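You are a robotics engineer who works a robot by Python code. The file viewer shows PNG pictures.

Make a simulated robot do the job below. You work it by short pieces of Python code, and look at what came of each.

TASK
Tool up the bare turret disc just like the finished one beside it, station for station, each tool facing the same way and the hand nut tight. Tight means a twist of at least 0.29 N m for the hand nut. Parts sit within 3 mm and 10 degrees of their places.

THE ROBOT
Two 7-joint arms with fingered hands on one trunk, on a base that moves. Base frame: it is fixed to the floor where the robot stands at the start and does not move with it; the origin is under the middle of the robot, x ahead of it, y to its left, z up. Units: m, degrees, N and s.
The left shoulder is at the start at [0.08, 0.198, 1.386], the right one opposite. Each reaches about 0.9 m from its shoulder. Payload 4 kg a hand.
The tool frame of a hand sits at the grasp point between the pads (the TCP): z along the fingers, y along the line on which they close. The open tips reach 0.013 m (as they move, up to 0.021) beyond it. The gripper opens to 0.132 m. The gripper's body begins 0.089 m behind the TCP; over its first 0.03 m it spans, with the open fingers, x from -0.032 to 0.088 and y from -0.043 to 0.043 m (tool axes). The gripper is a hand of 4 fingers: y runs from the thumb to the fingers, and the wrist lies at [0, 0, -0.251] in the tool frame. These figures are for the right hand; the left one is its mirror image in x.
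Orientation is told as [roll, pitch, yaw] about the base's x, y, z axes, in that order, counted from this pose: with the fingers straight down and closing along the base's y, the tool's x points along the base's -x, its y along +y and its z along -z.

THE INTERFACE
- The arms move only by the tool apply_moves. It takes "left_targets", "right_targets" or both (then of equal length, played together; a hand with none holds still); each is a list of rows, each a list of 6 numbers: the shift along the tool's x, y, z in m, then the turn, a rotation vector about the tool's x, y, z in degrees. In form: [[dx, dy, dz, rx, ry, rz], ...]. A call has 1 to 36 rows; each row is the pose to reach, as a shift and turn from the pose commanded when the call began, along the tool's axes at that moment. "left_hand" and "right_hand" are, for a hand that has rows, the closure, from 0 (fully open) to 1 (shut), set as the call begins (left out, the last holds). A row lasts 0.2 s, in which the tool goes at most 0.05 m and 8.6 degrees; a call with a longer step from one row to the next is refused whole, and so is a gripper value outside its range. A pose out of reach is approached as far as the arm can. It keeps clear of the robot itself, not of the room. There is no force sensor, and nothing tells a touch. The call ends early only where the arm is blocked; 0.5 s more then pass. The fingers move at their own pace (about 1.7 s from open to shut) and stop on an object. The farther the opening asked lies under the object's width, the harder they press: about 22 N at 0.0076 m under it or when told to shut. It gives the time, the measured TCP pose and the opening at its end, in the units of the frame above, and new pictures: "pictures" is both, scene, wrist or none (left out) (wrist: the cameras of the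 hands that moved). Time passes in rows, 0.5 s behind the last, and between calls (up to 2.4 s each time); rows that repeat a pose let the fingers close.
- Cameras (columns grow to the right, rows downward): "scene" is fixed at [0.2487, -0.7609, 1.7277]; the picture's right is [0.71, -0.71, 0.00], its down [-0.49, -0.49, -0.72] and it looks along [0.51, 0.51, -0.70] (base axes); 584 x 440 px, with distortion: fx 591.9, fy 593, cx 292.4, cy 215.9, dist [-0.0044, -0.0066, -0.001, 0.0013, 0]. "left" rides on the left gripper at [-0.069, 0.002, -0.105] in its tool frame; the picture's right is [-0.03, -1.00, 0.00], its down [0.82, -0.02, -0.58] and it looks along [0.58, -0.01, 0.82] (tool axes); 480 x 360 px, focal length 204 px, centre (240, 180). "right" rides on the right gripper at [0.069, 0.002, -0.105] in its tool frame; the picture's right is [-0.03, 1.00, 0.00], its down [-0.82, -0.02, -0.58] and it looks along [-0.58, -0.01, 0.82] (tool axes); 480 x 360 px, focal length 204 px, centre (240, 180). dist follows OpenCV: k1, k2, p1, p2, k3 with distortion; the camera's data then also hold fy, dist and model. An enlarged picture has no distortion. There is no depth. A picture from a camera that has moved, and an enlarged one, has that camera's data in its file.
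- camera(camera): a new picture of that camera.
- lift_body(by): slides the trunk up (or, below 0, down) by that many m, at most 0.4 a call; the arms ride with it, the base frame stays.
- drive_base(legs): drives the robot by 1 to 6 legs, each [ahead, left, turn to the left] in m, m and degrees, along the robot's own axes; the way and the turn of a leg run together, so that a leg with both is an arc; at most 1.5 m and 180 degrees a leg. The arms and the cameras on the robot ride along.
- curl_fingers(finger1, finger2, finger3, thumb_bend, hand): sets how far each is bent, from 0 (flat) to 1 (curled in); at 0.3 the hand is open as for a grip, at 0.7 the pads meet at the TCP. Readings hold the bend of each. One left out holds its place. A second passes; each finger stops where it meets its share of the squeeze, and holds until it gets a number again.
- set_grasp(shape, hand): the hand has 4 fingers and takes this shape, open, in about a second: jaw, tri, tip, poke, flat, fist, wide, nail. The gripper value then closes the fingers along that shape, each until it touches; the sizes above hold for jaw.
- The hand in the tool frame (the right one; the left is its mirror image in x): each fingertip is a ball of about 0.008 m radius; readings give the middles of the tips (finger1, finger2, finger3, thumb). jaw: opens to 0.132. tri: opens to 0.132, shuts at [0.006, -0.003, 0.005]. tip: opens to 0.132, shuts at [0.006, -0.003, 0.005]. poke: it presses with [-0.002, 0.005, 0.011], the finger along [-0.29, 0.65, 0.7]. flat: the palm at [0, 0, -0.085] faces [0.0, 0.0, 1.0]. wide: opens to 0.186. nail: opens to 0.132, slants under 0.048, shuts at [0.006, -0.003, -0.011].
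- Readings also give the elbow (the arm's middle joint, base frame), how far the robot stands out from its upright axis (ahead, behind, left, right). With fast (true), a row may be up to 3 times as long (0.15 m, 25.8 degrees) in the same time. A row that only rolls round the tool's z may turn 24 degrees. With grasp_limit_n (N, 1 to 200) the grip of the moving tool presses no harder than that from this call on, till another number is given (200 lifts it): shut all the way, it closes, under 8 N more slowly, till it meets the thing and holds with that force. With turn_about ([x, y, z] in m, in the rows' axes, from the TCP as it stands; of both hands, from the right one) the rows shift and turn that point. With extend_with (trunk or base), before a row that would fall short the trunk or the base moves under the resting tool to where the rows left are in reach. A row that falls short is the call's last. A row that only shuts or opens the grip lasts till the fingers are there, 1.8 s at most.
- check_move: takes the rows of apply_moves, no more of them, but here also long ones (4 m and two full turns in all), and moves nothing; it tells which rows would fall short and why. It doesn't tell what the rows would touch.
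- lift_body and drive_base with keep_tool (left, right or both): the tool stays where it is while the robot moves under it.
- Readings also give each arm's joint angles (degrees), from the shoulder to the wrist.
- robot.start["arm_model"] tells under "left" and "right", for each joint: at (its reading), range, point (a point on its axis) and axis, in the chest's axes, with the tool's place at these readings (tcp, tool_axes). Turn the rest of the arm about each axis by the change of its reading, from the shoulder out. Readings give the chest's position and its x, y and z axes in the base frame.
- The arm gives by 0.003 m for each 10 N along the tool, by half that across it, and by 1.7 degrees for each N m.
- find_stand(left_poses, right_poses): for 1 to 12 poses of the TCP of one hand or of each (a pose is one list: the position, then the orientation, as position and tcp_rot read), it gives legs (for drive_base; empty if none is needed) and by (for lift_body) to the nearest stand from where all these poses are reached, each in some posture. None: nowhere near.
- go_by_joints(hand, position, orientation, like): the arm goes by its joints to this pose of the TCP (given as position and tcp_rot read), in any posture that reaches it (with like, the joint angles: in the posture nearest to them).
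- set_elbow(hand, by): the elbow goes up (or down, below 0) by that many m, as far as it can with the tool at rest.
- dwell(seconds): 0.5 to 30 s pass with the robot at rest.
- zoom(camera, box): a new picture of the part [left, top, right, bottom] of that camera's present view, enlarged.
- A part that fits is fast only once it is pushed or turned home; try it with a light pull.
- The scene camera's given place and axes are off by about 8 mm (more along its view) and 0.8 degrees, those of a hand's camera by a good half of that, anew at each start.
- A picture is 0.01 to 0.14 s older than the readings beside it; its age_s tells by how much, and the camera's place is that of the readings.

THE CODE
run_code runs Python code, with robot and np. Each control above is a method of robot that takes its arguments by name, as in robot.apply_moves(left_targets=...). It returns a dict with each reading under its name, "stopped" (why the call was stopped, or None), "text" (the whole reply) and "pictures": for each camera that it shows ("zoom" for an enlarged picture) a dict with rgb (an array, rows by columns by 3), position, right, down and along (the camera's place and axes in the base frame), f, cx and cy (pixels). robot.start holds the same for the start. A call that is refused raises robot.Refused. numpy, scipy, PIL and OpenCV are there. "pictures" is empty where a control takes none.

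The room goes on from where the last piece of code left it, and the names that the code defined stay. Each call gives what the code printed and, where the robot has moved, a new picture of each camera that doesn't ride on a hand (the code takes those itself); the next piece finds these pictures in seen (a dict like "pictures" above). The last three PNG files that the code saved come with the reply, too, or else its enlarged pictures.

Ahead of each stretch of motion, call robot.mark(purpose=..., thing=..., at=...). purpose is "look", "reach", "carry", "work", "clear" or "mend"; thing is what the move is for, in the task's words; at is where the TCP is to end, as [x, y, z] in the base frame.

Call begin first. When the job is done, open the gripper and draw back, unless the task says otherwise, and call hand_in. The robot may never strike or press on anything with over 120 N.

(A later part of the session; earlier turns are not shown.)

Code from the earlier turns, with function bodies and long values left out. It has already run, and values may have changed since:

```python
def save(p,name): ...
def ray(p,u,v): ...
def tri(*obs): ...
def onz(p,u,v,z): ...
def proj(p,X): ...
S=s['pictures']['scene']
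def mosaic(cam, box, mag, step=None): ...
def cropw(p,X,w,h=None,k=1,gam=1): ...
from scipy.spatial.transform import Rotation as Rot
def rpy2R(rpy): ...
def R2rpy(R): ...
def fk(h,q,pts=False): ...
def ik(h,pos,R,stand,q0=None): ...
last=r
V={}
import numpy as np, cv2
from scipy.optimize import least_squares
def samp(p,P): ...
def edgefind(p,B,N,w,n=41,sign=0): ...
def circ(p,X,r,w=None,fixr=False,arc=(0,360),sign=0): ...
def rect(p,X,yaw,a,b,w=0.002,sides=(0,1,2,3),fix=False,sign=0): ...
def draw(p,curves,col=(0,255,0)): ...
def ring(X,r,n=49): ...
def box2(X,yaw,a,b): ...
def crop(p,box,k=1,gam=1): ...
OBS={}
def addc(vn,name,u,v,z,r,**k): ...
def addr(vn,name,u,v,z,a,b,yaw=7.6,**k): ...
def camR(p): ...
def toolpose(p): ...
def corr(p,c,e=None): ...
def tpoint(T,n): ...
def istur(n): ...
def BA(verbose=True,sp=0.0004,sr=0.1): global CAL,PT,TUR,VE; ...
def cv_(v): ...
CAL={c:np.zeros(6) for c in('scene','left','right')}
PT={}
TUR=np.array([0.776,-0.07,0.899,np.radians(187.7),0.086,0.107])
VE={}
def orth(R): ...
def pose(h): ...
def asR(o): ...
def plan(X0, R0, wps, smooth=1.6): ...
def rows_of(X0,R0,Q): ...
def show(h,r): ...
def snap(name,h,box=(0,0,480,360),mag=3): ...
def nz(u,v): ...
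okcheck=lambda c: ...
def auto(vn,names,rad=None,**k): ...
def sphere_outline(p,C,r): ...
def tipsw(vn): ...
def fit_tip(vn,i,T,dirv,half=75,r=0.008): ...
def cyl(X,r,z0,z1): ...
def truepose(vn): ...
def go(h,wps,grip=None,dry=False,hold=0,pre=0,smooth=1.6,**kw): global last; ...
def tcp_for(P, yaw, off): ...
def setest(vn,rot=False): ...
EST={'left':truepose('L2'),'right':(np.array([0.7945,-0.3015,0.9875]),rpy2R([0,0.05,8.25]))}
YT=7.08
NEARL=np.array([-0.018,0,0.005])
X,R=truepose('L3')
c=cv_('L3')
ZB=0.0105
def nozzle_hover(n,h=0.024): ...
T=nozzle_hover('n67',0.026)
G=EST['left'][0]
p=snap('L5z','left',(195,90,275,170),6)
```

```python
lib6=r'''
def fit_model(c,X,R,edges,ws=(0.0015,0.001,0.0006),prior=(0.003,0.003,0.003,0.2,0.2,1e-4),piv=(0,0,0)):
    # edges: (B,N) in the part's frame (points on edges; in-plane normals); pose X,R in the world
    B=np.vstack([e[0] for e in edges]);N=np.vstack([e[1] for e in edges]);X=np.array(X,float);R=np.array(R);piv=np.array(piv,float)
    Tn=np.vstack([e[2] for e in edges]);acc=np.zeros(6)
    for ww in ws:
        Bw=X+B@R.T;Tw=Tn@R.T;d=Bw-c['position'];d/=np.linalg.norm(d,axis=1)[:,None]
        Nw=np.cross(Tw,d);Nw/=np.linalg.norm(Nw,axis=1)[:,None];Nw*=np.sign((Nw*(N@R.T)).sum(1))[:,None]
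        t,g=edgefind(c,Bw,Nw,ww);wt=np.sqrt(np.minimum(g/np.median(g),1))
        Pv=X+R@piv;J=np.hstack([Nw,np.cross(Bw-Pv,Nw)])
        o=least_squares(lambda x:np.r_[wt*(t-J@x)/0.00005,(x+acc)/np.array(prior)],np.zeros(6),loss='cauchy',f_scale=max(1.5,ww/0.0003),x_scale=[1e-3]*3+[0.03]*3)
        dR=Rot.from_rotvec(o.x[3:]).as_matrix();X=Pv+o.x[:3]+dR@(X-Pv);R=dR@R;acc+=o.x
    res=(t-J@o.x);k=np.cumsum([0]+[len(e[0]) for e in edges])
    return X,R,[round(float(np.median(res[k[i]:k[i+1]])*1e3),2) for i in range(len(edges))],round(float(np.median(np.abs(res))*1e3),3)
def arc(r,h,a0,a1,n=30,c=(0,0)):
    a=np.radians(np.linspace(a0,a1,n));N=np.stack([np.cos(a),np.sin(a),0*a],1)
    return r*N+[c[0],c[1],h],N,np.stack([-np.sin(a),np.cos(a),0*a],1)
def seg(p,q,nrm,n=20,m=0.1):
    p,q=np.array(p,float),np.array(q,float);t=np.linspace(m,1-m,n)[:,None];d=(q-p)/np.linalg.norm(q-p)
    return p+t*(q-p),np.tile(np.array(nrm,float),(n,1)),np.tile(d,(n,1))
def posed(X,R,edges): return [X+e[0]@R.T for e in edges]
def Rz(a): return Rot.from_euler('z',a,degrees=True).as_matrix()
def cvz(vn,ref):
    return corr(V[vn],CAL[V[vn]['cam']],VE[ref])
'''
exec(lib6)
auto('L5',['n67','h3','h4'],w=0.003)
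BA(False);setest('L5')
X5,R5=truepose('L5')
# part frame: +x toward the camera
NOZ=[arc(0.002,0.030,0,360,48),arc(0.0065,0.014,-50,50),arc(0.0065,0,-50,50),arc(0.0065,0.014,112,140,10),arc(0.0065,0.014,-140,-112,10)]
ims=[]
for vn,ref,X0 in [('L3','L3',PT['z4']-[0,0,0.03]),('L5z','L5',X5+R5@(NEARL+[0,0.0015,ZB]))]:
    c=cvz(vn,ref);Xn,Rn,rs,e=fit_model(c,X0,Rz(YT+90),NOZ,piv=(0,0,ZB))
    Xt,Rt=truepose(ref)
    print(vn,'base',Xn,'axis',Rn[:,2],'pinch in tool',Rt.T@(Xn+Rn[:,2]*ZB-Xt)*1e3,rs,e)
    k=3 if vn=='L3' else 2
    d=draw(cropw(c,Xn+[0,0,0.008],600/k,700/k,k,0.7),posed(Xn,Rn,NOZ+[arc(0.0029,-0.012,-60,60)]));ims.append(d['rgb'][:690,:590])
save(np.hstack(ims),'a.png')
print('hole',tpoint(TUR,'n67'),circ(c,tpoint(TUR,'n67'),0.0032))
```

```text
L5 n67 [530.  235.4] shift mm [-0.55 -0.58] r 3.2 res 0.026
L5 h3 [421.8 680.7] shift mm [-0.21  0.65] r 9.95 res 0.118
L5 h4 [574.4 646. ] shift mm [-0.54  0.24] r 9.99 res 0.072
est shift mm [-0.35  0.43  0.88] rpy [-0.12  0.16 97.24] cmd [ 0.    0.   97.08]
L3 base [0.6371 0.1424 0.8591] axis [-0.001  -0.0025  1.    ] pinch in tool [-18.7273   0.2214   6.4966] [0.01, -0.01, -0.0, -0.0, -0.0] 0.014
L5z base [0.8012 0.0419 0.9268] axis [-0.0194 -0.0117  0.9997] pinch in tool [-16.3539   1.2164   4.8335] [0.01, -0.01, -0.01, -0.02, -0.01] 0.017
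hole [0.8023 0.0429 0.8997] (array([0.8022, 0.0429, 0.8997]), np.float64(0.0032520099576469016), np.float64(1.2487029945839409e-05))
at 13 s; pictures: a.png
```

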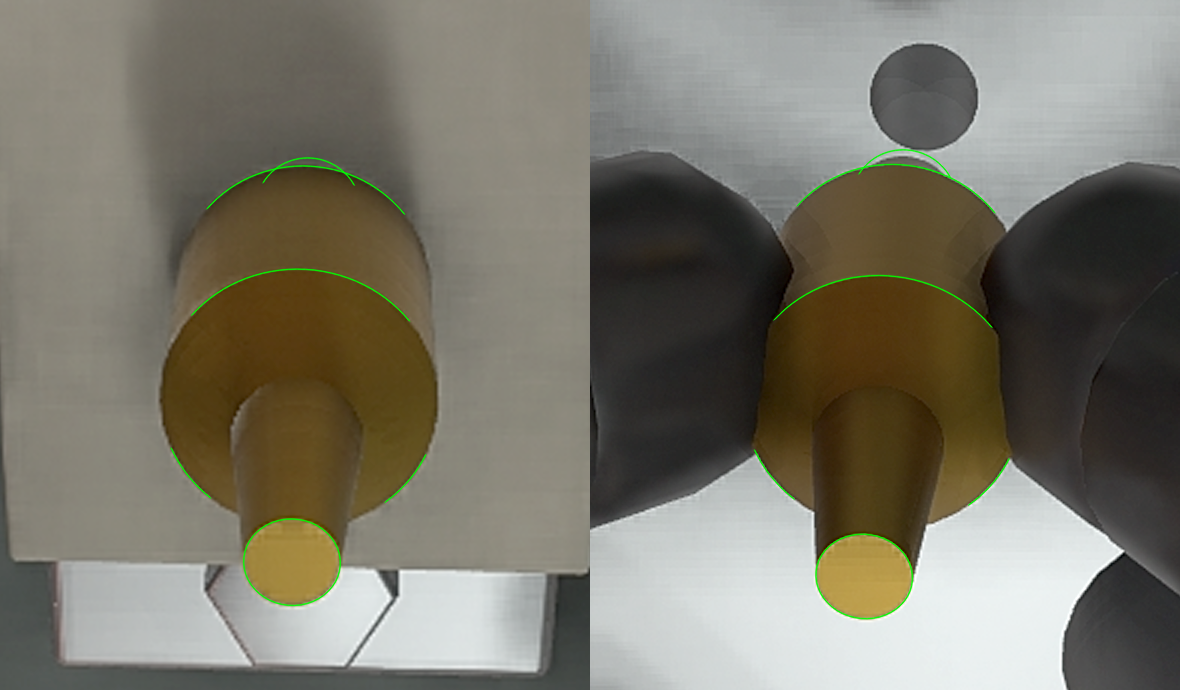

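```python
lib7=r'''
def inhand(ref,Xn,Rn):
    Xt,Rt=truepose(ref);return Rt.T@(Xn-Xt),Rt.T@Rn
def tool_for(held,Xd,Rd,ref):
    # commanded TCP pose that puts the held part at Xd,Rd
    h=V[ref]['cam'];Xt,Rt=truepose(ref)
    R=Rd@held[1].T;X=np.array(Xd)-R@held[0]
    return X,R2rpy(R@Rt.T@EST[h][1])
def upright(Rn):
    a=np.cross(Rn[:,2],[0,0,1]);return Rot.from_rotvec(a).as_matrix()@Rn
'''
exec(lib7)
def noz_bias(c,Xn):
    d=c['position']-Xn;return Xn+0.0006*d/np.linalg.norm(d)
Xn=noz_bias(c,Xn);held=inhand('L5',Xn,Rn)
Xd,ed=tool_for(held,tpoint(TUR,'n67')+[0,0,0.0145],upright(Rn),'L5');print(Xd,ed)
go('left',[(Xd,ed,0.008)],smooth=1)
p=snap('L6','left',(60,40,420,310),3)
p=snap('L6z','left',(195,90,275,170),6)
save(crop(p,[0,0,480,480],2,0.7),'b.png')
auto('L6',['h3','h4'],w=0.003)
c=cv_('L6');X2,rr,res=circ(c,tpoint(TUR,'n67'),0.00325,w=0.0015,fixr=True,arc=(YT+90-80,YT+90+80));OBS['L6','n67']=proj(c,X2);print(X2,res)
BA(False);setest('L6')
X6,R6=truepose('L6');c=cvz('L6z','L6')
Xn,Rn,rs,e=fit_model(c,X6+R6@held[0],R6@held[1],NOZ,piv=(0,0,ZB));Xn=noz_bias(c,Xn)
print('base',Xn,'axis',Rn[:,2],'pinch in tool',R6.T@(Xn+Rn[:,2]*ZB-X6)*1e3,rs,e,'pin-hole',(Xn-Rn[:,2]*0.0115-tpoint(TUR,'n67'))*1e3)
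```

```text
[0.8056 0.0267 0.9292] [ 1.1839  0.5276 97.0855]
t 13.9 left [0.8068 0.0272 0.9305] [ 1.08  0.27 97.22] read [0.8055, 0.0267, 0.9297] gap 0.0053 stopped None
   tips [[-0.0178, 0.0133, 0.0045], [0.0177, 0.0055, 0.0048], [0.0181, -0.0055, 0.0044], [-0.017, -0.01, 0.0058]] q [-25.2, -11.9, 39.9, 82.3, 123.2, 144.7, -33.1]
   rows 3 cam-aim mm [1.1 0.5 1.4] read-aim [-0.1  0.   0.5] chest z 1.4043
L6 h3 [415.4 706.6] shift mm [ 0.9  -0.19] r 10.01 res 0.092
L6 h4 [572.8 675.4] shift mm [ 0.94 -0.32] r 10.03 res 0.096
[0.8031 0.0428 0.8997] 3.711207134800458e-05
est shift mm [0.44 0.58 1.28] rpy [ 1.09  0.28 97.2 ] cmd [ 1.18  0.53 97.09]
base [0.8027 0.0436 0.9156] axis [ 0.002  -0.0064  1.    ] pinch in tool [-16.5754   1.198    4.2652] [0.0, -0.0, -0.01, -0.01, -0.01] 0.018 pin-hole [0.2655 0.773  4.4067]
at 14 s; pictures: scene, b.png
```

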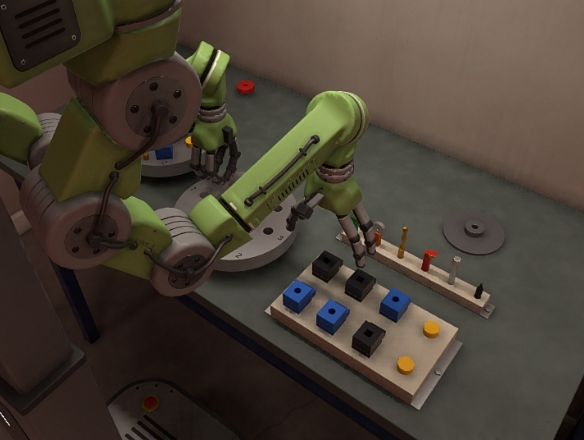

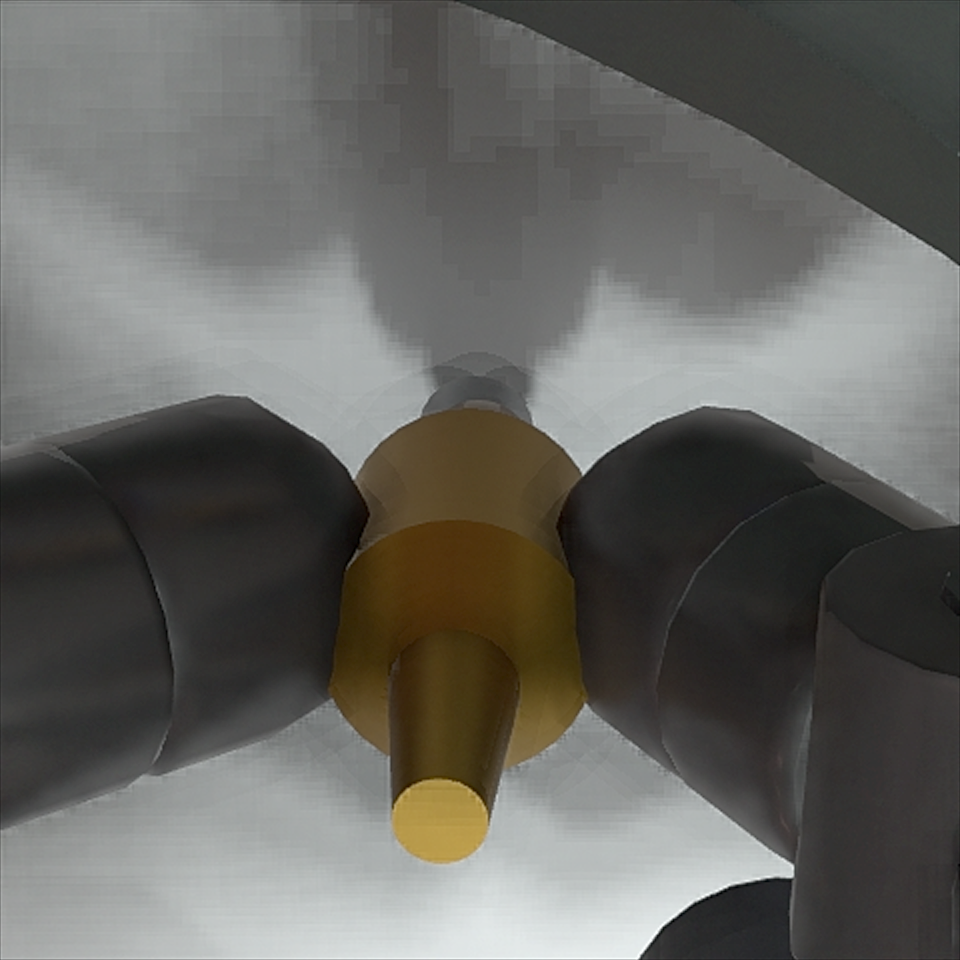

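```python
dl=-(Xn-Rn[:,2]*0.0115-tpoint(TUR,'n67'));X0,R0_=EST['left'];e0=R2rpy(R0_)
go('left',[(X0+[dl[0],dl[1],-0.002],e0,0.002),(X0+[dl[0],dl[1],-0.007],e0,0.003),(X0+[dl[0],dl[1],TUR[2]-Xn[2]-0.0003],e0,0.005)],smooth=0.6)
p=snap('L7','left',(60,40,420,310),3)
p=snap('L7z','left',(195,90,275,170),6)
save(crop(p,[0,0,480,480],2,0.7),'b.png')
auto('L7',['h3','h4'],w=0.003)
c=cv_('L7');X7,R7=toolpose(V['L7']);c=cv_('L7z')
Xn,Rn,rs,e=fit_model(c,X7+R7@held[0],R7@held[1],NOZ,piv=(0,0,ZB));Xn=noz_bias(c,Xn)
print('base',Xn,'axis',Rn[:,2],'pinch in tool',R7.T@(Xn+Rn[:,2]*ZB-X7)*1e3,rs,e,'base-hole',(Xn-tpoint(TUR,'n67'))*1e3)
```

```text
t 15.4 left [0.8057 0.0268 0.9166] [ 0.83  0.23 97.23] read [0.8064, 0.0262, 0.9176] gap 0.0059 stopped None
   tips [[-0.0174, 0.013, 0.004], [0.0177, 0.0055, 0.0048], [0.0181, -0.0055, 0.0044], [-0.0177, -0.0093, 0.0044]] q [-25.4, -10.5, 36.5, 82.6, 126.0, 140.7, -29.9]
   rows 6 cam-aim mm [-0.1  0.3  2.3] read-aim [ 0.6 -0.3  3.4] chest z 1.405
L7 h3 [407.2 741.1] shift mm [-0.68  0.17] r 10.06 res 0.103
L7 h4 [572.8 709.7] shift mm [-0.62  0.09] r 10.07 res 0.091
base [0.802  0.0434 0.9039] axis [ 0.0244 -0.0197  0.9995] pinch in tool [-16.7161   1.3754   2.1643] [0.01, -0.03, 0.58, -0.0, 0.0] 0.026 base-hole [-0.4517  0.4985  4.1464]
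at 15 s; pictures: scene, b.png
```

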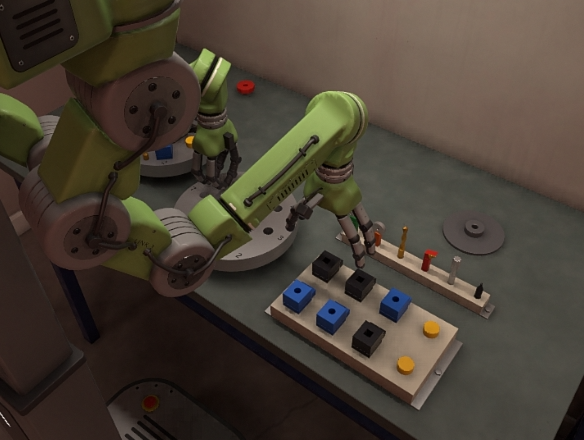

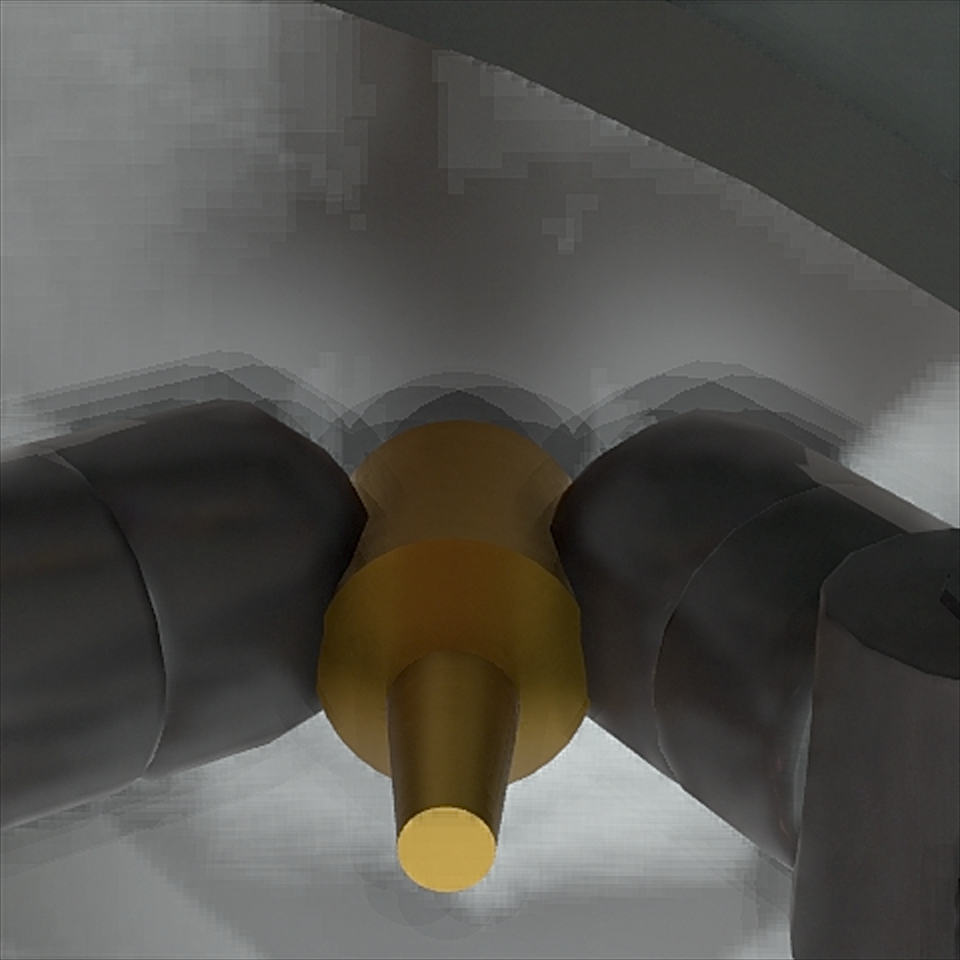

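```python
BA(False)
X7,R7=truepose('L7');print(X7,R2rpy(R7),EST['left'][0])
c=cvz('L7z','L7')
Xn,Rn,rs,e=fit_model(c,Xn,Rz(YT+90),NOZ,piv=(0,0,ZB),ws=(0.002,0.0015,0.001,0.0006))
d=draw(cropw(c,Xn+[0,0,0.008],300,350,2,0.7),posed(Xn,Rn,NOZ)+[ring(tpoint(TUR,'n67'),0.00325),ring(tpoint(TUR,'n67'),0.0065)]);
Xn=noz_bias(c,Xn)
print('base',Xn,'axis',Rn[:,2],'pinch in tool',R7.T@(Xn+Rn[:,2]*ZB-X7)*1e3,rs,e,'base-hole',(Xn-tpoint(TUR,'n67'))*1e3)
save(d,'a.png')
u,v=proj(cv_(dict(S,cam='scene')),tpoint(TUR,'n67'));print(u,v)
z=robot.zoom(camera='scene',box=[int(u-40),int(v-40),int(u+40),int(v+20)])['pictures']['zoom'];save(crop(z,[0,0,584,443],2,0.7),'b.png')
```

```text
[0.8062 0.0266 0.9165] [ 0.83    0.2292 97.2495] [0.8058 0.0265 0.9142]
base [0.8024 0.0444 0.9055] axis [ 0.0256 -0.0256  0.9993] pinch in tool [-17.7896   1.333    0.4424] [-0.02, -0.32, 0.18, 0.04, 0.04] 0.069 base-hole [0.057  1.4598 5.8162]
213.14012422310384 182.34215543143185
at 15 s; pictures: a.png, b.png
```

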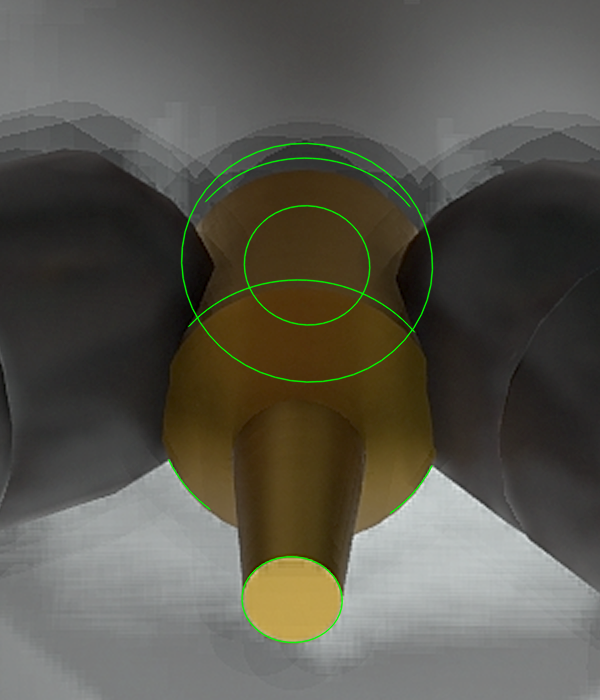

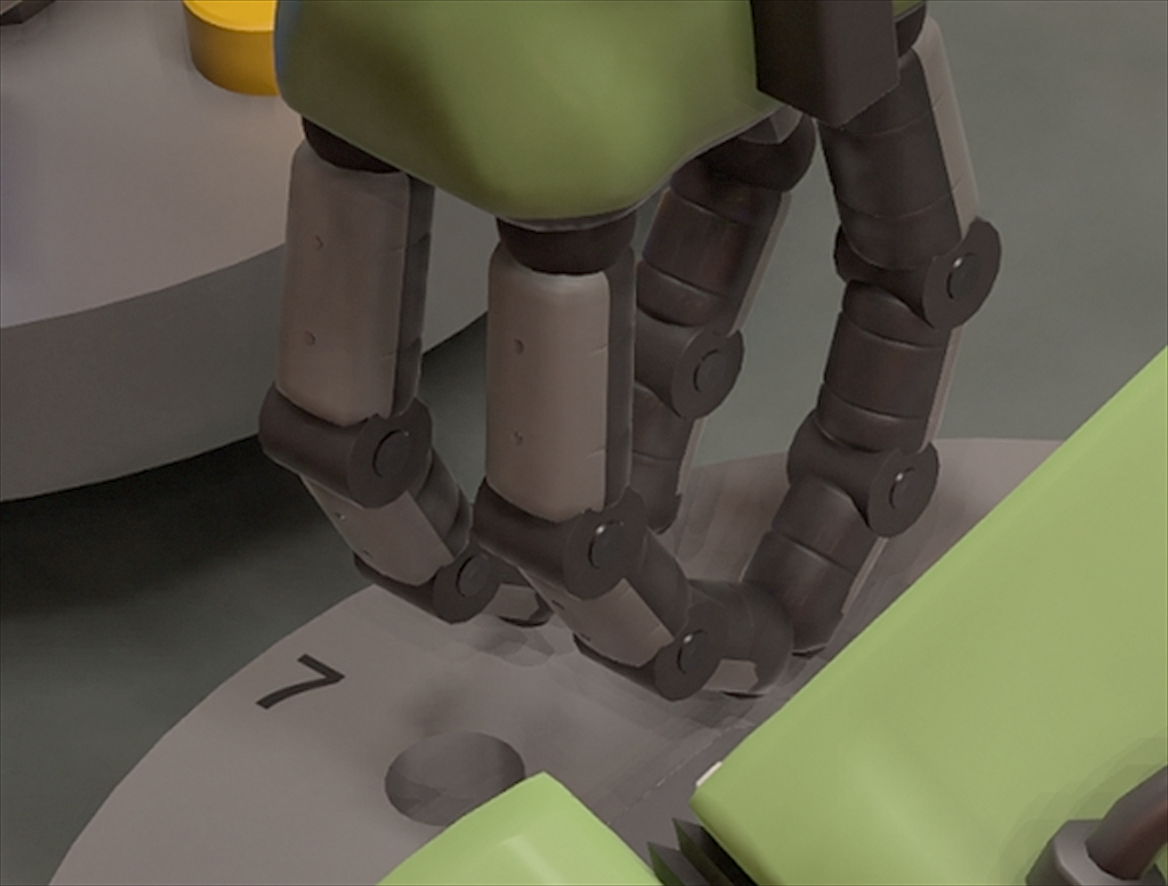

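```python
lib8=r'''
def chroma(p):
    im=p['rgb'].astype(np.float32);im=cv2.GaussianBlur(im,(0,0),0.7);sm=im.sum(2,keepdims=True)+12
    o=dict(p);o['rgb']=np.concatenate([((im[...,:1]/sm*40)**2),((im[...,2:]/sm*40)**2),np.sqrt(sm)*4+150],2);return o
def noz_fit(vz,ref,held,ws=(0.002,0.0012,0.0007)):
    Xt,Rt=truepose(ref);c=cvz(vz,ref)
    Xn,Rn,rs,e=fit_model(chroma(c),Xt+Rt@held[0],Rt@held[1],NOZ,piv=(0,0,ZB),ws=ws)
    d=draw(cropw(c,Xn+[0,0,0.008],300,350,2,0.7),posed(Xn,Rn,NOZ))
    Xn=noz_bias(c,Xn)
    print('base',Xn,'axis',Rn[:,2],'pinch in tool',(Rt.T@(Xn+Rn[:,2]*ZB-Xt)*1e3).round(2),rs,e)
    return Xn,Rn,d
'''
exec(lib8)
Xn,Rn,d0=noz_fit('L7z','L7',held);print((Xn-tpoint(TUR,'n67'))*1e3)
robot.mark(purpose='work',thing='coolant nozzle (push home)',at=list(EST['left'][0]-[0,0,0.005]))
X0,R0_=EST['left'];e0=R2rpy(R0_)
go('left',[(X0+[0,0,-0.005],e0,0.002)],smooth=0.5,pre=2,grip=1,grasp_limit_n=22)
p=snap('L8','left',(60,40,420,310),3)
p=snap('L8z','left',(195,90,275,170),6)
auto('L8',['h3','h4'],w=0.003);BA(False)
Xn,Rn,d1=noz_fit('L8z','L8',inhand('L7',Xn,Rn));print((Xn-tpoint(TUR,'n67'))*1e3,truepose('L8')[0])
d1=draw(d1,[ring(tpoint(TUR,'n67'),0.0065)],(255,0,0))
save(np.hstack([d0['rgb'][:690,:590],d1['rgb'][:690,:590]]),'a.png')
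```

```text
base [0.8025 0.043  0.9033] axis [ 0.0239 -0.0194  0.9995] pinch in tool [-16.42   1.39   2.73] [0.03, 0.11, -0.02, -0.03, -0.04] 0.031
[0.1601 0.0197 3.5286]
t 16.7 left [0.8069 0.0264 0.914 ] [ 0.8   0.15 97.27] read [0.8064, 0.026, 0.9143] gap 0.0067 stopped None
   tips [[-0.0172, 0.0123, 0.0043], [0.018, 0.0051, 0.0027], [0.0179, -0.0049, 0.004], [-0.0187, -0.009, 0.0036]] q [-25.5, -10.3, 35.8, 82.6, 126.6, 139.8, -29.2]
   rows 6 cam-aim mm [ 1.1 -0.1  4.7] read-aim [ 0.6 -0.5  5.1] chest z 1.4049
L8 h3 [405.5 750.6] shift mm [ 0.67 -1.83] r 10.13 res 0.082
L8 h4 [573.  719.3] shift mm [ 1.01 -1.66] r 10.09 res 0.094
base [0.8024 0.0428 0.9003] axis [ 0.0251 -0.0288  0.9993] pinch in tool [-16.14   1.52   2.59] [0.02, 0.11, -0.01, -0.02, -0.03] 0.025
[ 0.0035 -0.0884  0.4619] [0.8063 0.0267 0.9134]
at 17 s; pictures: scene, a.png
```

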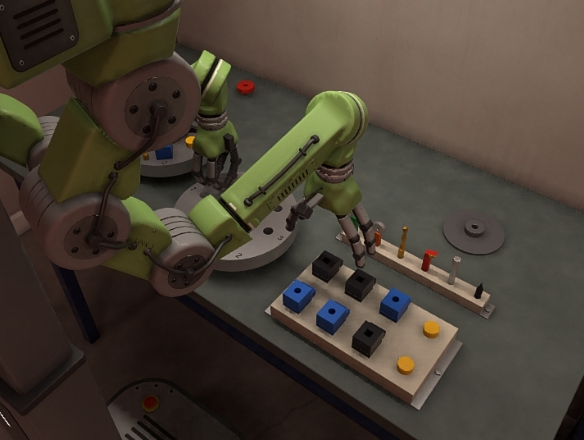

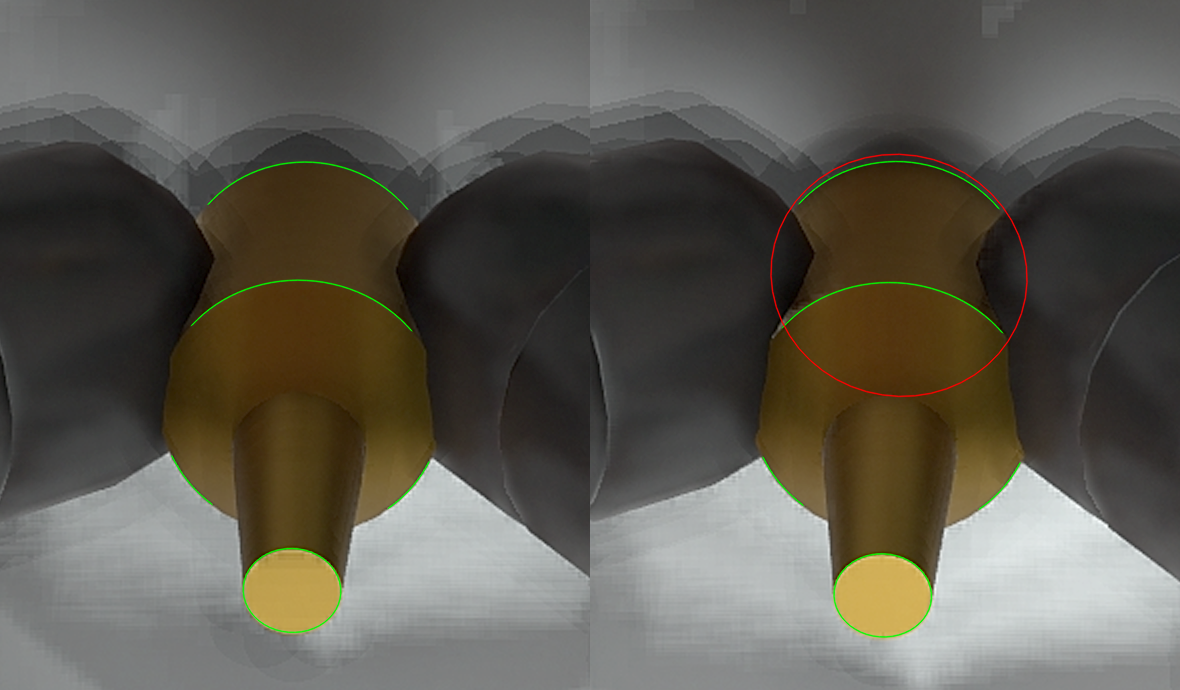

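```python
hl=inhand('L8',Xn,Rn)
X0,R0_=EST['left'];e0=R2rpy(R0_)
go('left',[(X0+[0,0,-0.002],e0,0.002)],smooth=0.5)
p=snap('L9','left',(60,40,420,310),3)
p=snap('L9z','left',(195,90,275,170),6)
auto('L9',['h3','h4'],w=0.003);BA(False)
Xn,Rn,d1=noz_fit('L9z','L9',hl);print((Xn-tpoint(TUR,'n67'))*1e3,truepose('L9')[0])
d1=draw(d1,[ring(tpoint(TUR,'n67'),0.0065)],(255,0,0))
save(d1,'a.png')
```

```text
t 17.4 left [0.807  0.0266 0.9121] [ 0.61  0.03 97.31] read [0.8066, 0.0259, 0.914] gap 0.007 stopped None
   tips [[-0.0172, 0.0125, 0.0037], [0.018, 0.0051, 0.0027], [0.0179, -0.0049, 0.004], [-0.0187, -0.009, 0.0036]] q [-25.6, -10.1, 35.5, 82.6, 126.7, 139.3, -28.7]
   rows 2 cam-aim mm [1.2 0.1 4.9] read-aim [ 0.8 -0.6  6.8] chest z 1.4055
L9 h3 [402.8 752.9] shift mm [0.17 1.61] r 10.0 res 0.102
L9 h4 [571.1 720.8] shift mm [-0.16  1.42] r 10.02 res 0.074
base [0.8026 0.0427 0.8999] axis [ 0.0287 -0.0418  0.9987] pinch in tool [-16.28   1.91   2.29] [0.02, 0.14, -0.02, -0.03, -0.03] 0.031
[ 0.1767 -0.211   0.1441] [0.8069 0.0264 0.9126]
at 17 s; pictures: scene, a.png
```

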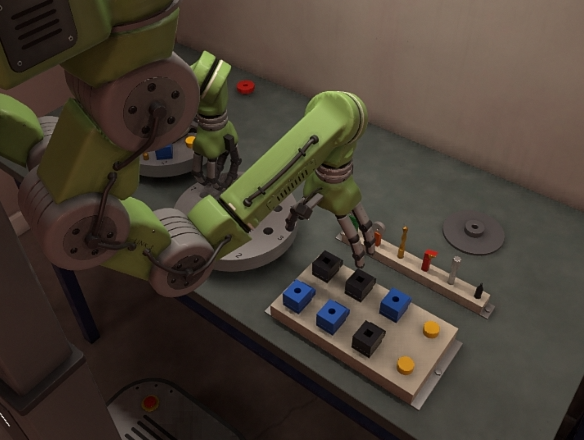

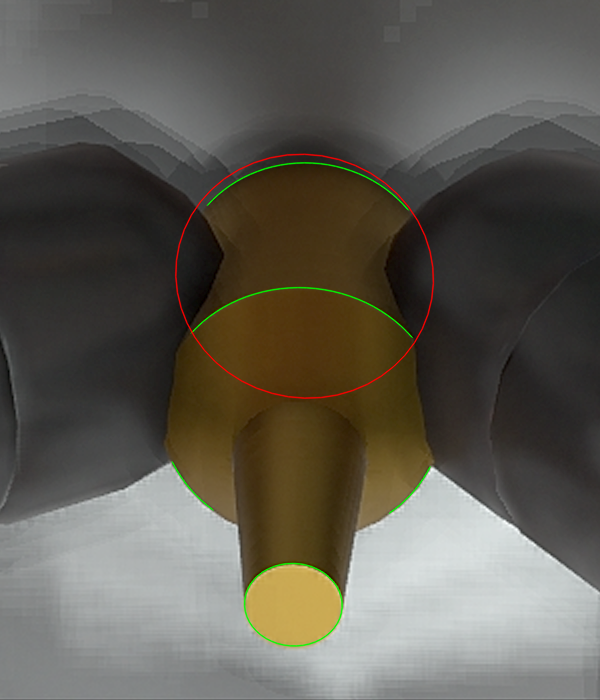

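```python
VE['L4']=np.zeros(6);noz_fit('L4','L4',(NEARL+[0,0,ZB],rpy2R([0,0,0]).T@Rz(90)@Rz(-90)@np.eye(3) if False else truepose('L4')[1].T@Rz(YT+90)))
X0,R0_=EST['left'];e0=R2rpy(R0_)
robot.mark(purpose='clear',thing='coolant nozzle',at=list(X0+[0,0,0.045]))
def noz_grasp(n): return tcp_for([*PT[n][:2],PT[n][2]-0.030+ZB],YT+90,NEARL)
G=noz_grasp('z3')
robot.mark(purpose='reach',thing='coolant nozzle',at=list(G))
go('left',[(X0+[0,0,0.006],e0,0.003),(X0+[0,0,0.045],YT+90,0.025),(G+[0.03,-0.025,0.072],YT+90,0.045),(G+[0,0,0.035],YT+90,0.035),(G,YT+90,0.015)],grip=0.76)
p=snap('L10','left',(160,0,320,330),3)
auto('L10',['z3','z2'],rad=0.002,w=0.002,sign=-1);auto('L10',['h8'],w=0.005)
BA(False);setest('L10')
X,R=truepose('L10');print('pinch pt in tool',R.T@(PT['z3']-[0,0,0.0195]-X)*1e3)
save(crop(p,[0,0,480,990],1,0.7),'a.png')
```

```text
base [0.6363 0.1421 0.8589] axis [-0.008  -0.0043  1.    ] pinch in tool [-16.77   0.72   5.61] [0.01, 0.01, -0.0, -0.01, -0.01] 0.012
t 22.3 left [0.6328 0.1743 0.8738] [ 0.    0.06 96.73] read [0.6335, 0.1727, 0.8743] gap 0.0324 stopped None
   tips [[-0.0172, 0.0245, 0.0047], [0.018, 0.0241, 0.0051], [0.018, -0.0246, 0.005], [-0.0181, -0.024, 0.0054]] q [2.8, -44.9, 31.6, 112.1, 137.8, 122.3, -46.6]
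   rows 14 cam-aim mm [-0.5 -0.1 -1.5] read-aim [ 0.3 -1.7 -1. ] chest z 1.4055
L10 z3 [226.2 469.4] shift mm [-0.08 -0.04] r 2.02 res 0.048
L10 z2 [229.1  84.2] shift mm [-0.01  0.13] r 2.02 res 0.009
L10 h8 [ 370.1 1017.6] shift mm [2.95 1.74] r 8.94 res 0.322
est shift mm [-0.88 -0.15 -1.39] rpy [-0.01  0.08 95.93] cmd [ 0.    0.   97.08]
pinch pt in tool [-18.0253  -0.4115   3.5309]
at 22 s; pictures: scene, a.png
```

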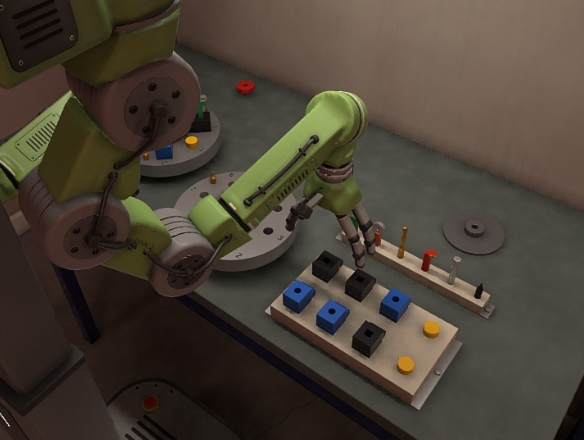

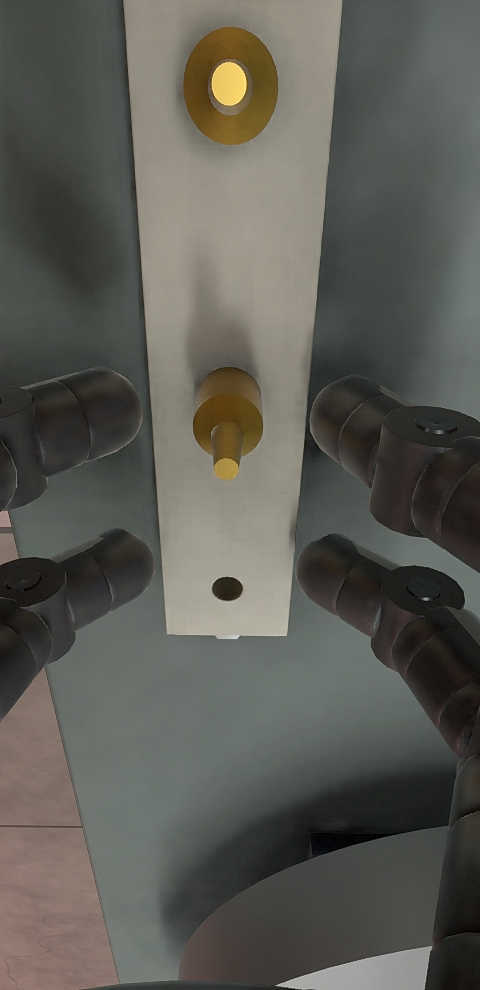

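```python
OBS.pop(('L10','h8'));BA(False);setest('L10')
def auto(vn,names,rad=None,maxres=0.2,**k):
    c=cv_(vn)
    for n in names:
        X=tpoint(TUR,n) if istur(n) else PT[n]
        r=rad or (0.0100 if n[0]=='h' else 0.0032 if n[0]=='n' else 0.0062 if n[0] in 'bk' else 0.002)
        uv=proj(c,ring(X,r));Hh,Ww=c['rgb'].shape[:2]
        if uv.min()<0 or uv[:,0].max()>Ww or uv[:,1].max()>Hh: print(vn,n,'outside');continue
        if n[0]=='k': X2,yaw,a,b,res=rect(c,X,YT,r,r,**k);rr=(a+b)/2
        else: X2,rr,res=circ(c,X,r,**k)
        ok=res*1e3<maxres and abs(rr-r)<0.0004
        if ok: OBS[vn,n]=proj(c,X2)
        print(vn,n,'shift mm',((X2-X)[:2]*1e3).round(2),'r',round(rr*1e3,2),'res',round(res*1e3,3),'' if ok else 'REJECTED')
X,R=truepose('L10');print('pinch pt in tool',R.T@(PT['z3']-[0,0,0.0195]-X)*1e3)
def noz_take(zn,hn):
    G=noz_grasp(zn)
    go('left',[(G,YT+90)],grip=1,smooth=0.5,hold=3,grasp_limit_n=18)
    t=np.array(last['left_fingertips']);assert t[0,1]-t[3,1]>0.018,'no nozzle'
    T=nozzle_hover(hn,0.018)
    robot.mark(purpose='carry',thing='coolant nozzle',at=list(nozzle_hover(hn,0)))
    u=(T-G)*[1,1,0];u/=np.linalg.norm(u)
    go('left',[(G+[0,0,0.022],YT+90,0.011),(G+0.02*u+[0,0,0.085],YT+90,0.035),(T-0.03*u+[0,0,0.03],YT+90,0.045),(T+[0,0,0.008],YT+90,0.025),(T,YT+90,0.01)])
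def noz_look(vn,hn,held,others):
    p=snap(vn,'left',(60,40,420,310),3);p=snap(vn+'z','left',(195,90,275,170),6)
    auto(vn,others,w=0.003);BA(False)
    c=cvz(vn+'z',vn);Hc,rr,res=circ(c,tpoint(TUR,hn),0.00325,w=0.002,fixr=True,arc=(YT+90-85,YT+90+85));print('hole fit',(Hc-tpoint(TUR,hn))*1e3,res*1e3)
    if res<0.00006 and np.linalg.norm(Hc-tpoint(TUR,hn))<0.002: OBS[vn,hn]=proj(cv_(vn),Hc);BA(False)
    setest(vn)
    Xn,Rn,d=noz_fit(vn+'z',vn,held);print('pin-hole',(Xn-Rn[:,2]*0.0115-tpoint(TUR,hn))*1e3)
    d=draw(d,[ring(tpoint(TUR,hn),0.00325)],(255,0,0))
    save(crop(V[vn],[0,0,1080,810],1,0.8),'a.png');save(d,'b.png')
    return Xn,Rn
held0=(NEARL+[0,0.001,ZB],asR(YT+90).T@Rz(YT+90))
noz_take('z3','n56')
Xn,Rn=noz_look('L11','n56',held0,['h3','h4','h5','h6','n45'])
```

```text
est shift mm [ 0.47  0.02 -0.2 ] rpy [ 0.    0.06 96.73] cmd [ 0.    0.   97.08]
pinch pt in tool [-18.0927  -0.2894   3.3678]
t 23.6 left [0.6342 0.1745 0.8742] [-0.09  0.08 96.72] read [0.6342, 0.1732, 0.8747] gap 0.0103 stopped None
   tips [[-0.0177, 0.0122, 0.0047], [0.0185, 0.0099, 0.0057], [0.0179, -0.0112, 0.0045], [-0.0177, -0.0151, 0.0053]] q [2.8, -44.9, 31.9, 112.2, 137.5, 122.8, -46.8]
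   rows 4 cam-aim mm [ 1.   0.1 -1.1] read-aim [ 1.  -1.2 -0.6] chest z 1.4055
t 26.8 left [ 0.8698 -0.0265  0.9331] [ 0.01 -0.01 96.73] read [0.8698, -0.0277, 0.934] gap 0.0071 stopped None
   tips [[-0.018, 0.0114, 0.0041], [0.0182, 0.0037, 0.0044], [0.0175, -0.0059, 0.0038], [-0.0179, -0.0112, 0.0044]] q [-29.9, 5.3, 32.2, 69.9, 128.1, 137.0, -23.5]
   rows 14 cam-aim mm [-0.7 -0.2 -0.2] read-aim [-0.7 -1.4  0.8] chest z 1.4084
L11 h3 shift mm [-1.46 -0.74] r 9.77 res 0.359 REJECTED
L11 h4 shift mm [0.27 2.16] r 10.44 res 0.164 REJECTED
L11 h5 shift mm [0.42 1.2 ] r 10.01 res 0.04 
L11 h6 shift mm [0.75 0.59] r 10.08 res 0.031 
L11 n45 shift mm [0.3  1.58] r 3.1 res 0.047 
hole fit [-0.0197  0.0374  0.    ] 0.011500066864252279
est shift mm [-1.02 -0.52  1.03] rpy [ 0.02 -0.   96.72] cmd [ 0.    0.   97.08]
base [ 0.8678 -0.0087  0.9189] axis [0.0207 0.0007 0.9998] pinch in tool [-18.08  -0.69   4.9 ] [0.0, 0.01, -0.03, -0.0, -0.1] 0.025
pin-hole [-0.7362 -0.404   7.777 ]
at 27 s; pictures: scene, a.png, b.png
```

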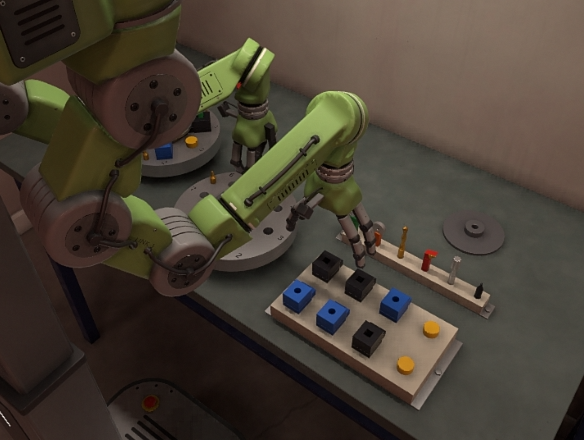

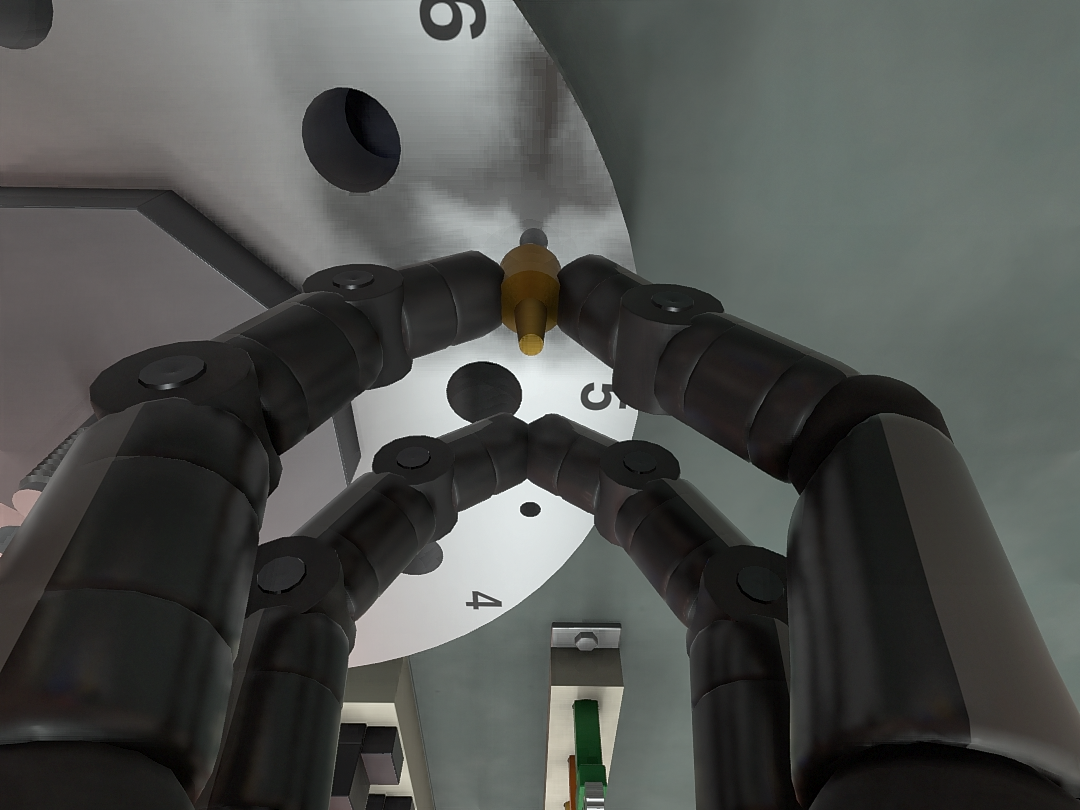

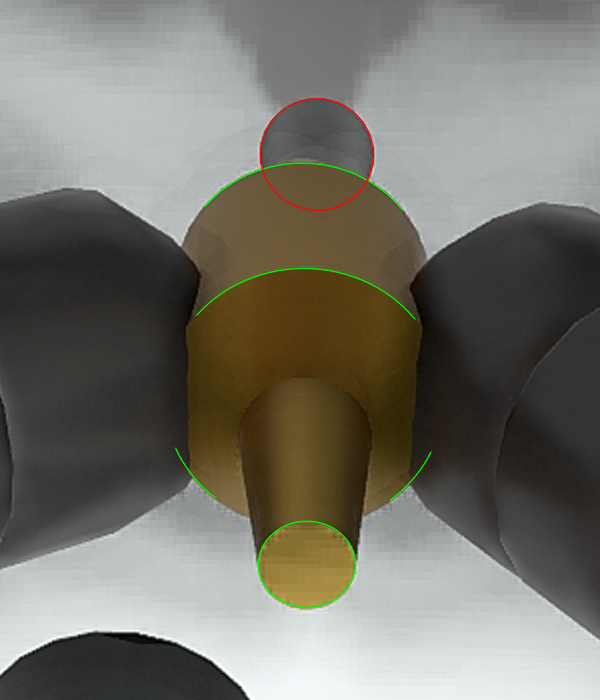

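```python
def noz_insert(vn,hn,Xn,Rn,others,push=0.006):
    hl=inhand(vn,Xn,Rn);Hc=tpoint(TUR,hn);Ru=upright(Rn)
    W=[(*tool_for(hl,Hc+[0,0,z],Ru,vn),v) for z,v in[(0.0148,0.004),(0.008,0.004),(-push,0.005)]]
    robot.mark(purpose='work',thing='coolant nozzle (push home)',at=list(W[-1][0]+[0,0,push]))
    go('left',W,smooth=0.6)
    v2=vn+'s';snap(v2,'left',(60,40,420,310),3);snap(v2+'z','left',(195,90,275,170),6)
    auto(v2,others,w=0.003);BA(False)
    Xn,Rn,d1=noz_fit(v2+'z',v2,hl);print('base-hole',(Xn-Hc)*1e3,truepose(v2)[0]-EST['left'][0])
    save(draw(d1,[ring(Hc,0.0065)],(255,0,0)),'b.png')
noz_insert('L11','n56',Xn,Rn,['h5','h6','n45'])
```

```text
t 28.6 left [ 0.8711 -0.0269  0.9131] [-1.3  -0.06 97.14] read [0.8701, -0.0278, 0.913] gap 0.008 stopped None
   tips [[-0.018, 0.0114, 0.0041], [0.0182, 0.0037, 0.0044], [0.0175, -0.0059, 0.0038], [-0.0178, -0.0115, 0.0042]] q [-30.0, 6.1, 28.0, 70.4, 132.1, 130.3, -18.4]
   rows 7 cam-aim mm [ 1.4 -0.5  4.1] read-aim [ 0.4 -1.4  4. ] chest z 1.4083
L11s h5 shift mm [0.22 0.33] r 9.58 res 0.214 REJECTED
L11s h6 shift mm [ 0.64 -0.31] r 10.19 res 0.026 
L11s n45 shift mm [ 0.58 -0.27] r 3.15 res 0.05 
base [ 0.8685 -0.0085  0.8993] axis [ 0.012  -0.0047  0.9999] pinch in tool [-18.13  -0.27   3.4 ] [-0.0, 0.02, -0.01, -0.01, -0.03] 0.026
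base-hole [ 0.2059 -0.178  -0.3221] [ 0.0009 -0.0002  0.0041]
at 29 s; pictures: scene, b.png
```

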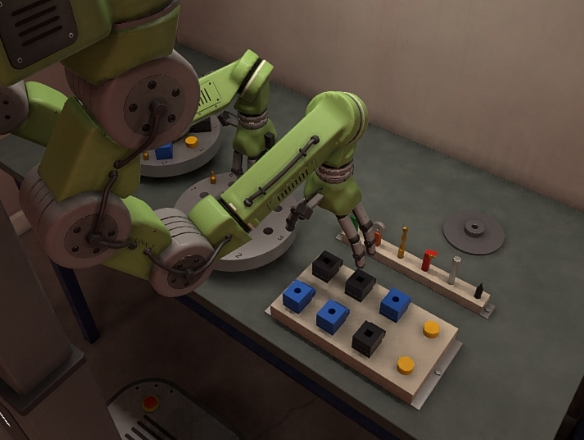

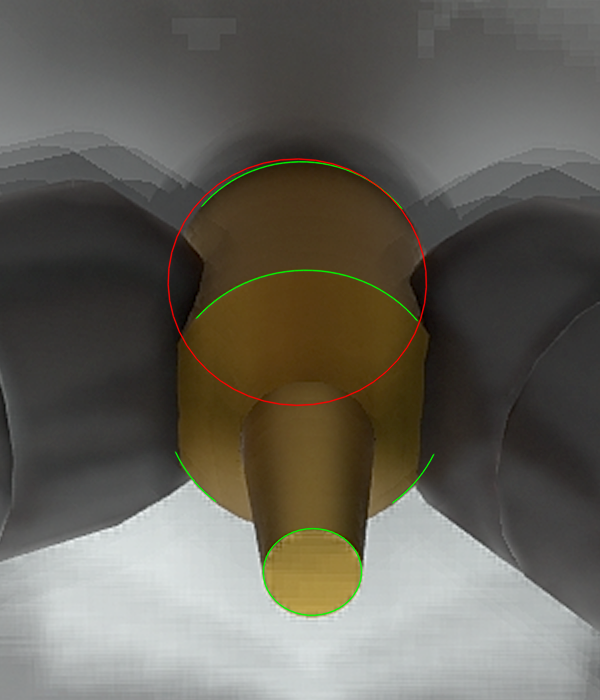

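```python
def noz_next(vn,zn,zo):
    X0,R0_=EST['left'];e0=R2rpy(R0_);G=noz_grasp(zn)+[0,0,0.001]
    robot.mark(purpose='reach',thing='coolant nozzle',at=list(G))
    u=(G-X0)*[1,1,0];u/=np.linalg.norm(u)
    a=X0+[0,0,0.048];b=X0+0.03*u;b[2]=0.968;c_=G-0.05*u+[-0.008,-0.008,0];c_[2]=0.958
    go('left',[(X0+[0,0,0.006],e0,0.003),(a,YT+90,0.025),(b,YT+90,0.04),(c_,YT+90,0.045),(G+[0,0,0.04],YT+90,0.035),(G,YT+90,0.015)],grip=0.76)
    p=snap(vn,'left',(160,0,320,240),3);snap(vn+'z','left',(195,90,275,170),6)
    auto(vn,[zn]+zo,rad=0.002,w=0.002,sign=-1);BA(False)
    Xn,Rn,d=noz_fit(vn+'z',vn,held0)
    setest(vn);X,R=truepose(vn);print('pinch pt in tool (map)',R.T@(PT[zn]-[0,0,0.0195]-X)*1e3)
    save(d,'b.png')
    return Xn,Rn
Xn,Rn=noz_next('L12','z2',['z1'])
```

```text
t 33.9 left [0.6633 0.1765 0.9529] [-0.44  0.48 97.12] read [0.662, 0.1755, 0.9525] gap 0.0324 stopped stopped in row 13 (left hand): the arm was blocked (arm near the robot's body); the commanded pose is now the measured one
   tips [[-0.0178, 0.024, 0.0055], [0.0171, 0.0236, 0.0052], [0.0186, -0.0234, 0.0051], [-0.0182, -0.0244, 0.0047]] q [2.5, -45.1, 46.8, 114.3, 114.6, 154.9, -69.4]
   rows 17 cam-aim mm [ 36.2 -47.6  76.8] read-aim [ 34.9 -48.6  76.4] chest z 1.3885
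time: 33.9
left_position: [0.662, 0.1755, 0.9525]
left_tcp_rot: [-0.5, 0.5, 97.1]
left_finger_gap: 0.0324
left_shape: tri
left_bend: [0.6, 0.61, 0.6, 0.6]
left_fingertips: [[-0.0178, 0.024, 0.0055], [0.0171, 0.0236, 0.0052], [0.0186, -0.0234, 0.0051], [-0.0182, -0.0244, 0.0047]]
left_joint angles: [2.5, -45.1, 46.8, 114.3, 114.6, 154.9, -69.4]
left_elbow: [0.374, 0.1245, 1.1037]
right_position: [0.796, -0.302, 0.987]
right_tcp_rot: [-0.1, 0.0, 8.3]
right_finger_gap: 0.1317
right_shape: jaw
right_bend: [0.3, 0.3, 0.3, 0.3]
right_fingertips: [[0.0185, 0.0744, 0.0048], [-0.0185, 0.0738, 0.0056], [-0.0182, -0.0744, 0.0039], [0.018, -0.0741, 0.0054]]
right_joint angles: [17.8, -41.2, 70.5, 87.5, 110.0, 159.4, 2.1]
right_elbow: [0.5113, -0.2536, 1.1359]
left joints allow a turn about the tool's z of: [120.0, -250.0]
trunk travel left (down, up): [-0.798, 0.042]
robot x, y, heading: [0.4002, -0.0669, 8.4]
stands out: [0.407, 0.275, 0.3, 0.37]
chest position: [0.4012, -0.0699, 1.3885]
chest axes: [[0.9896, 0.1436, -0.0013], [-0.1436, 0.9896, 0.0002], [0.0014, 0.0, 1.0]]
stopped in row 13 (left hand): the arm was blocked (arm near the robot's body); the commanded pose is now the measured one
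L12 z2 shift mm [ 0.48 -0.09] r 2.03 res 0.026 
L12 z1 outside
base [0.6608 0.1948 0.9391] axis [-0.0894  0.005   0.996 ] pinch in tool [-18.58   0.82   3.25] [0.02, 0.06, -0.01, -0.25, 0.01] 0.274
est shift mm [ 35.83 -47.52  76.84] rpy [-0.43  0.48 97.12] cmd [ 0.    0.   97.08]
pinch pt in tool (map) [-70.2549  30.1855  82.0245]
at 34 s; pictures: scene, b.png
```

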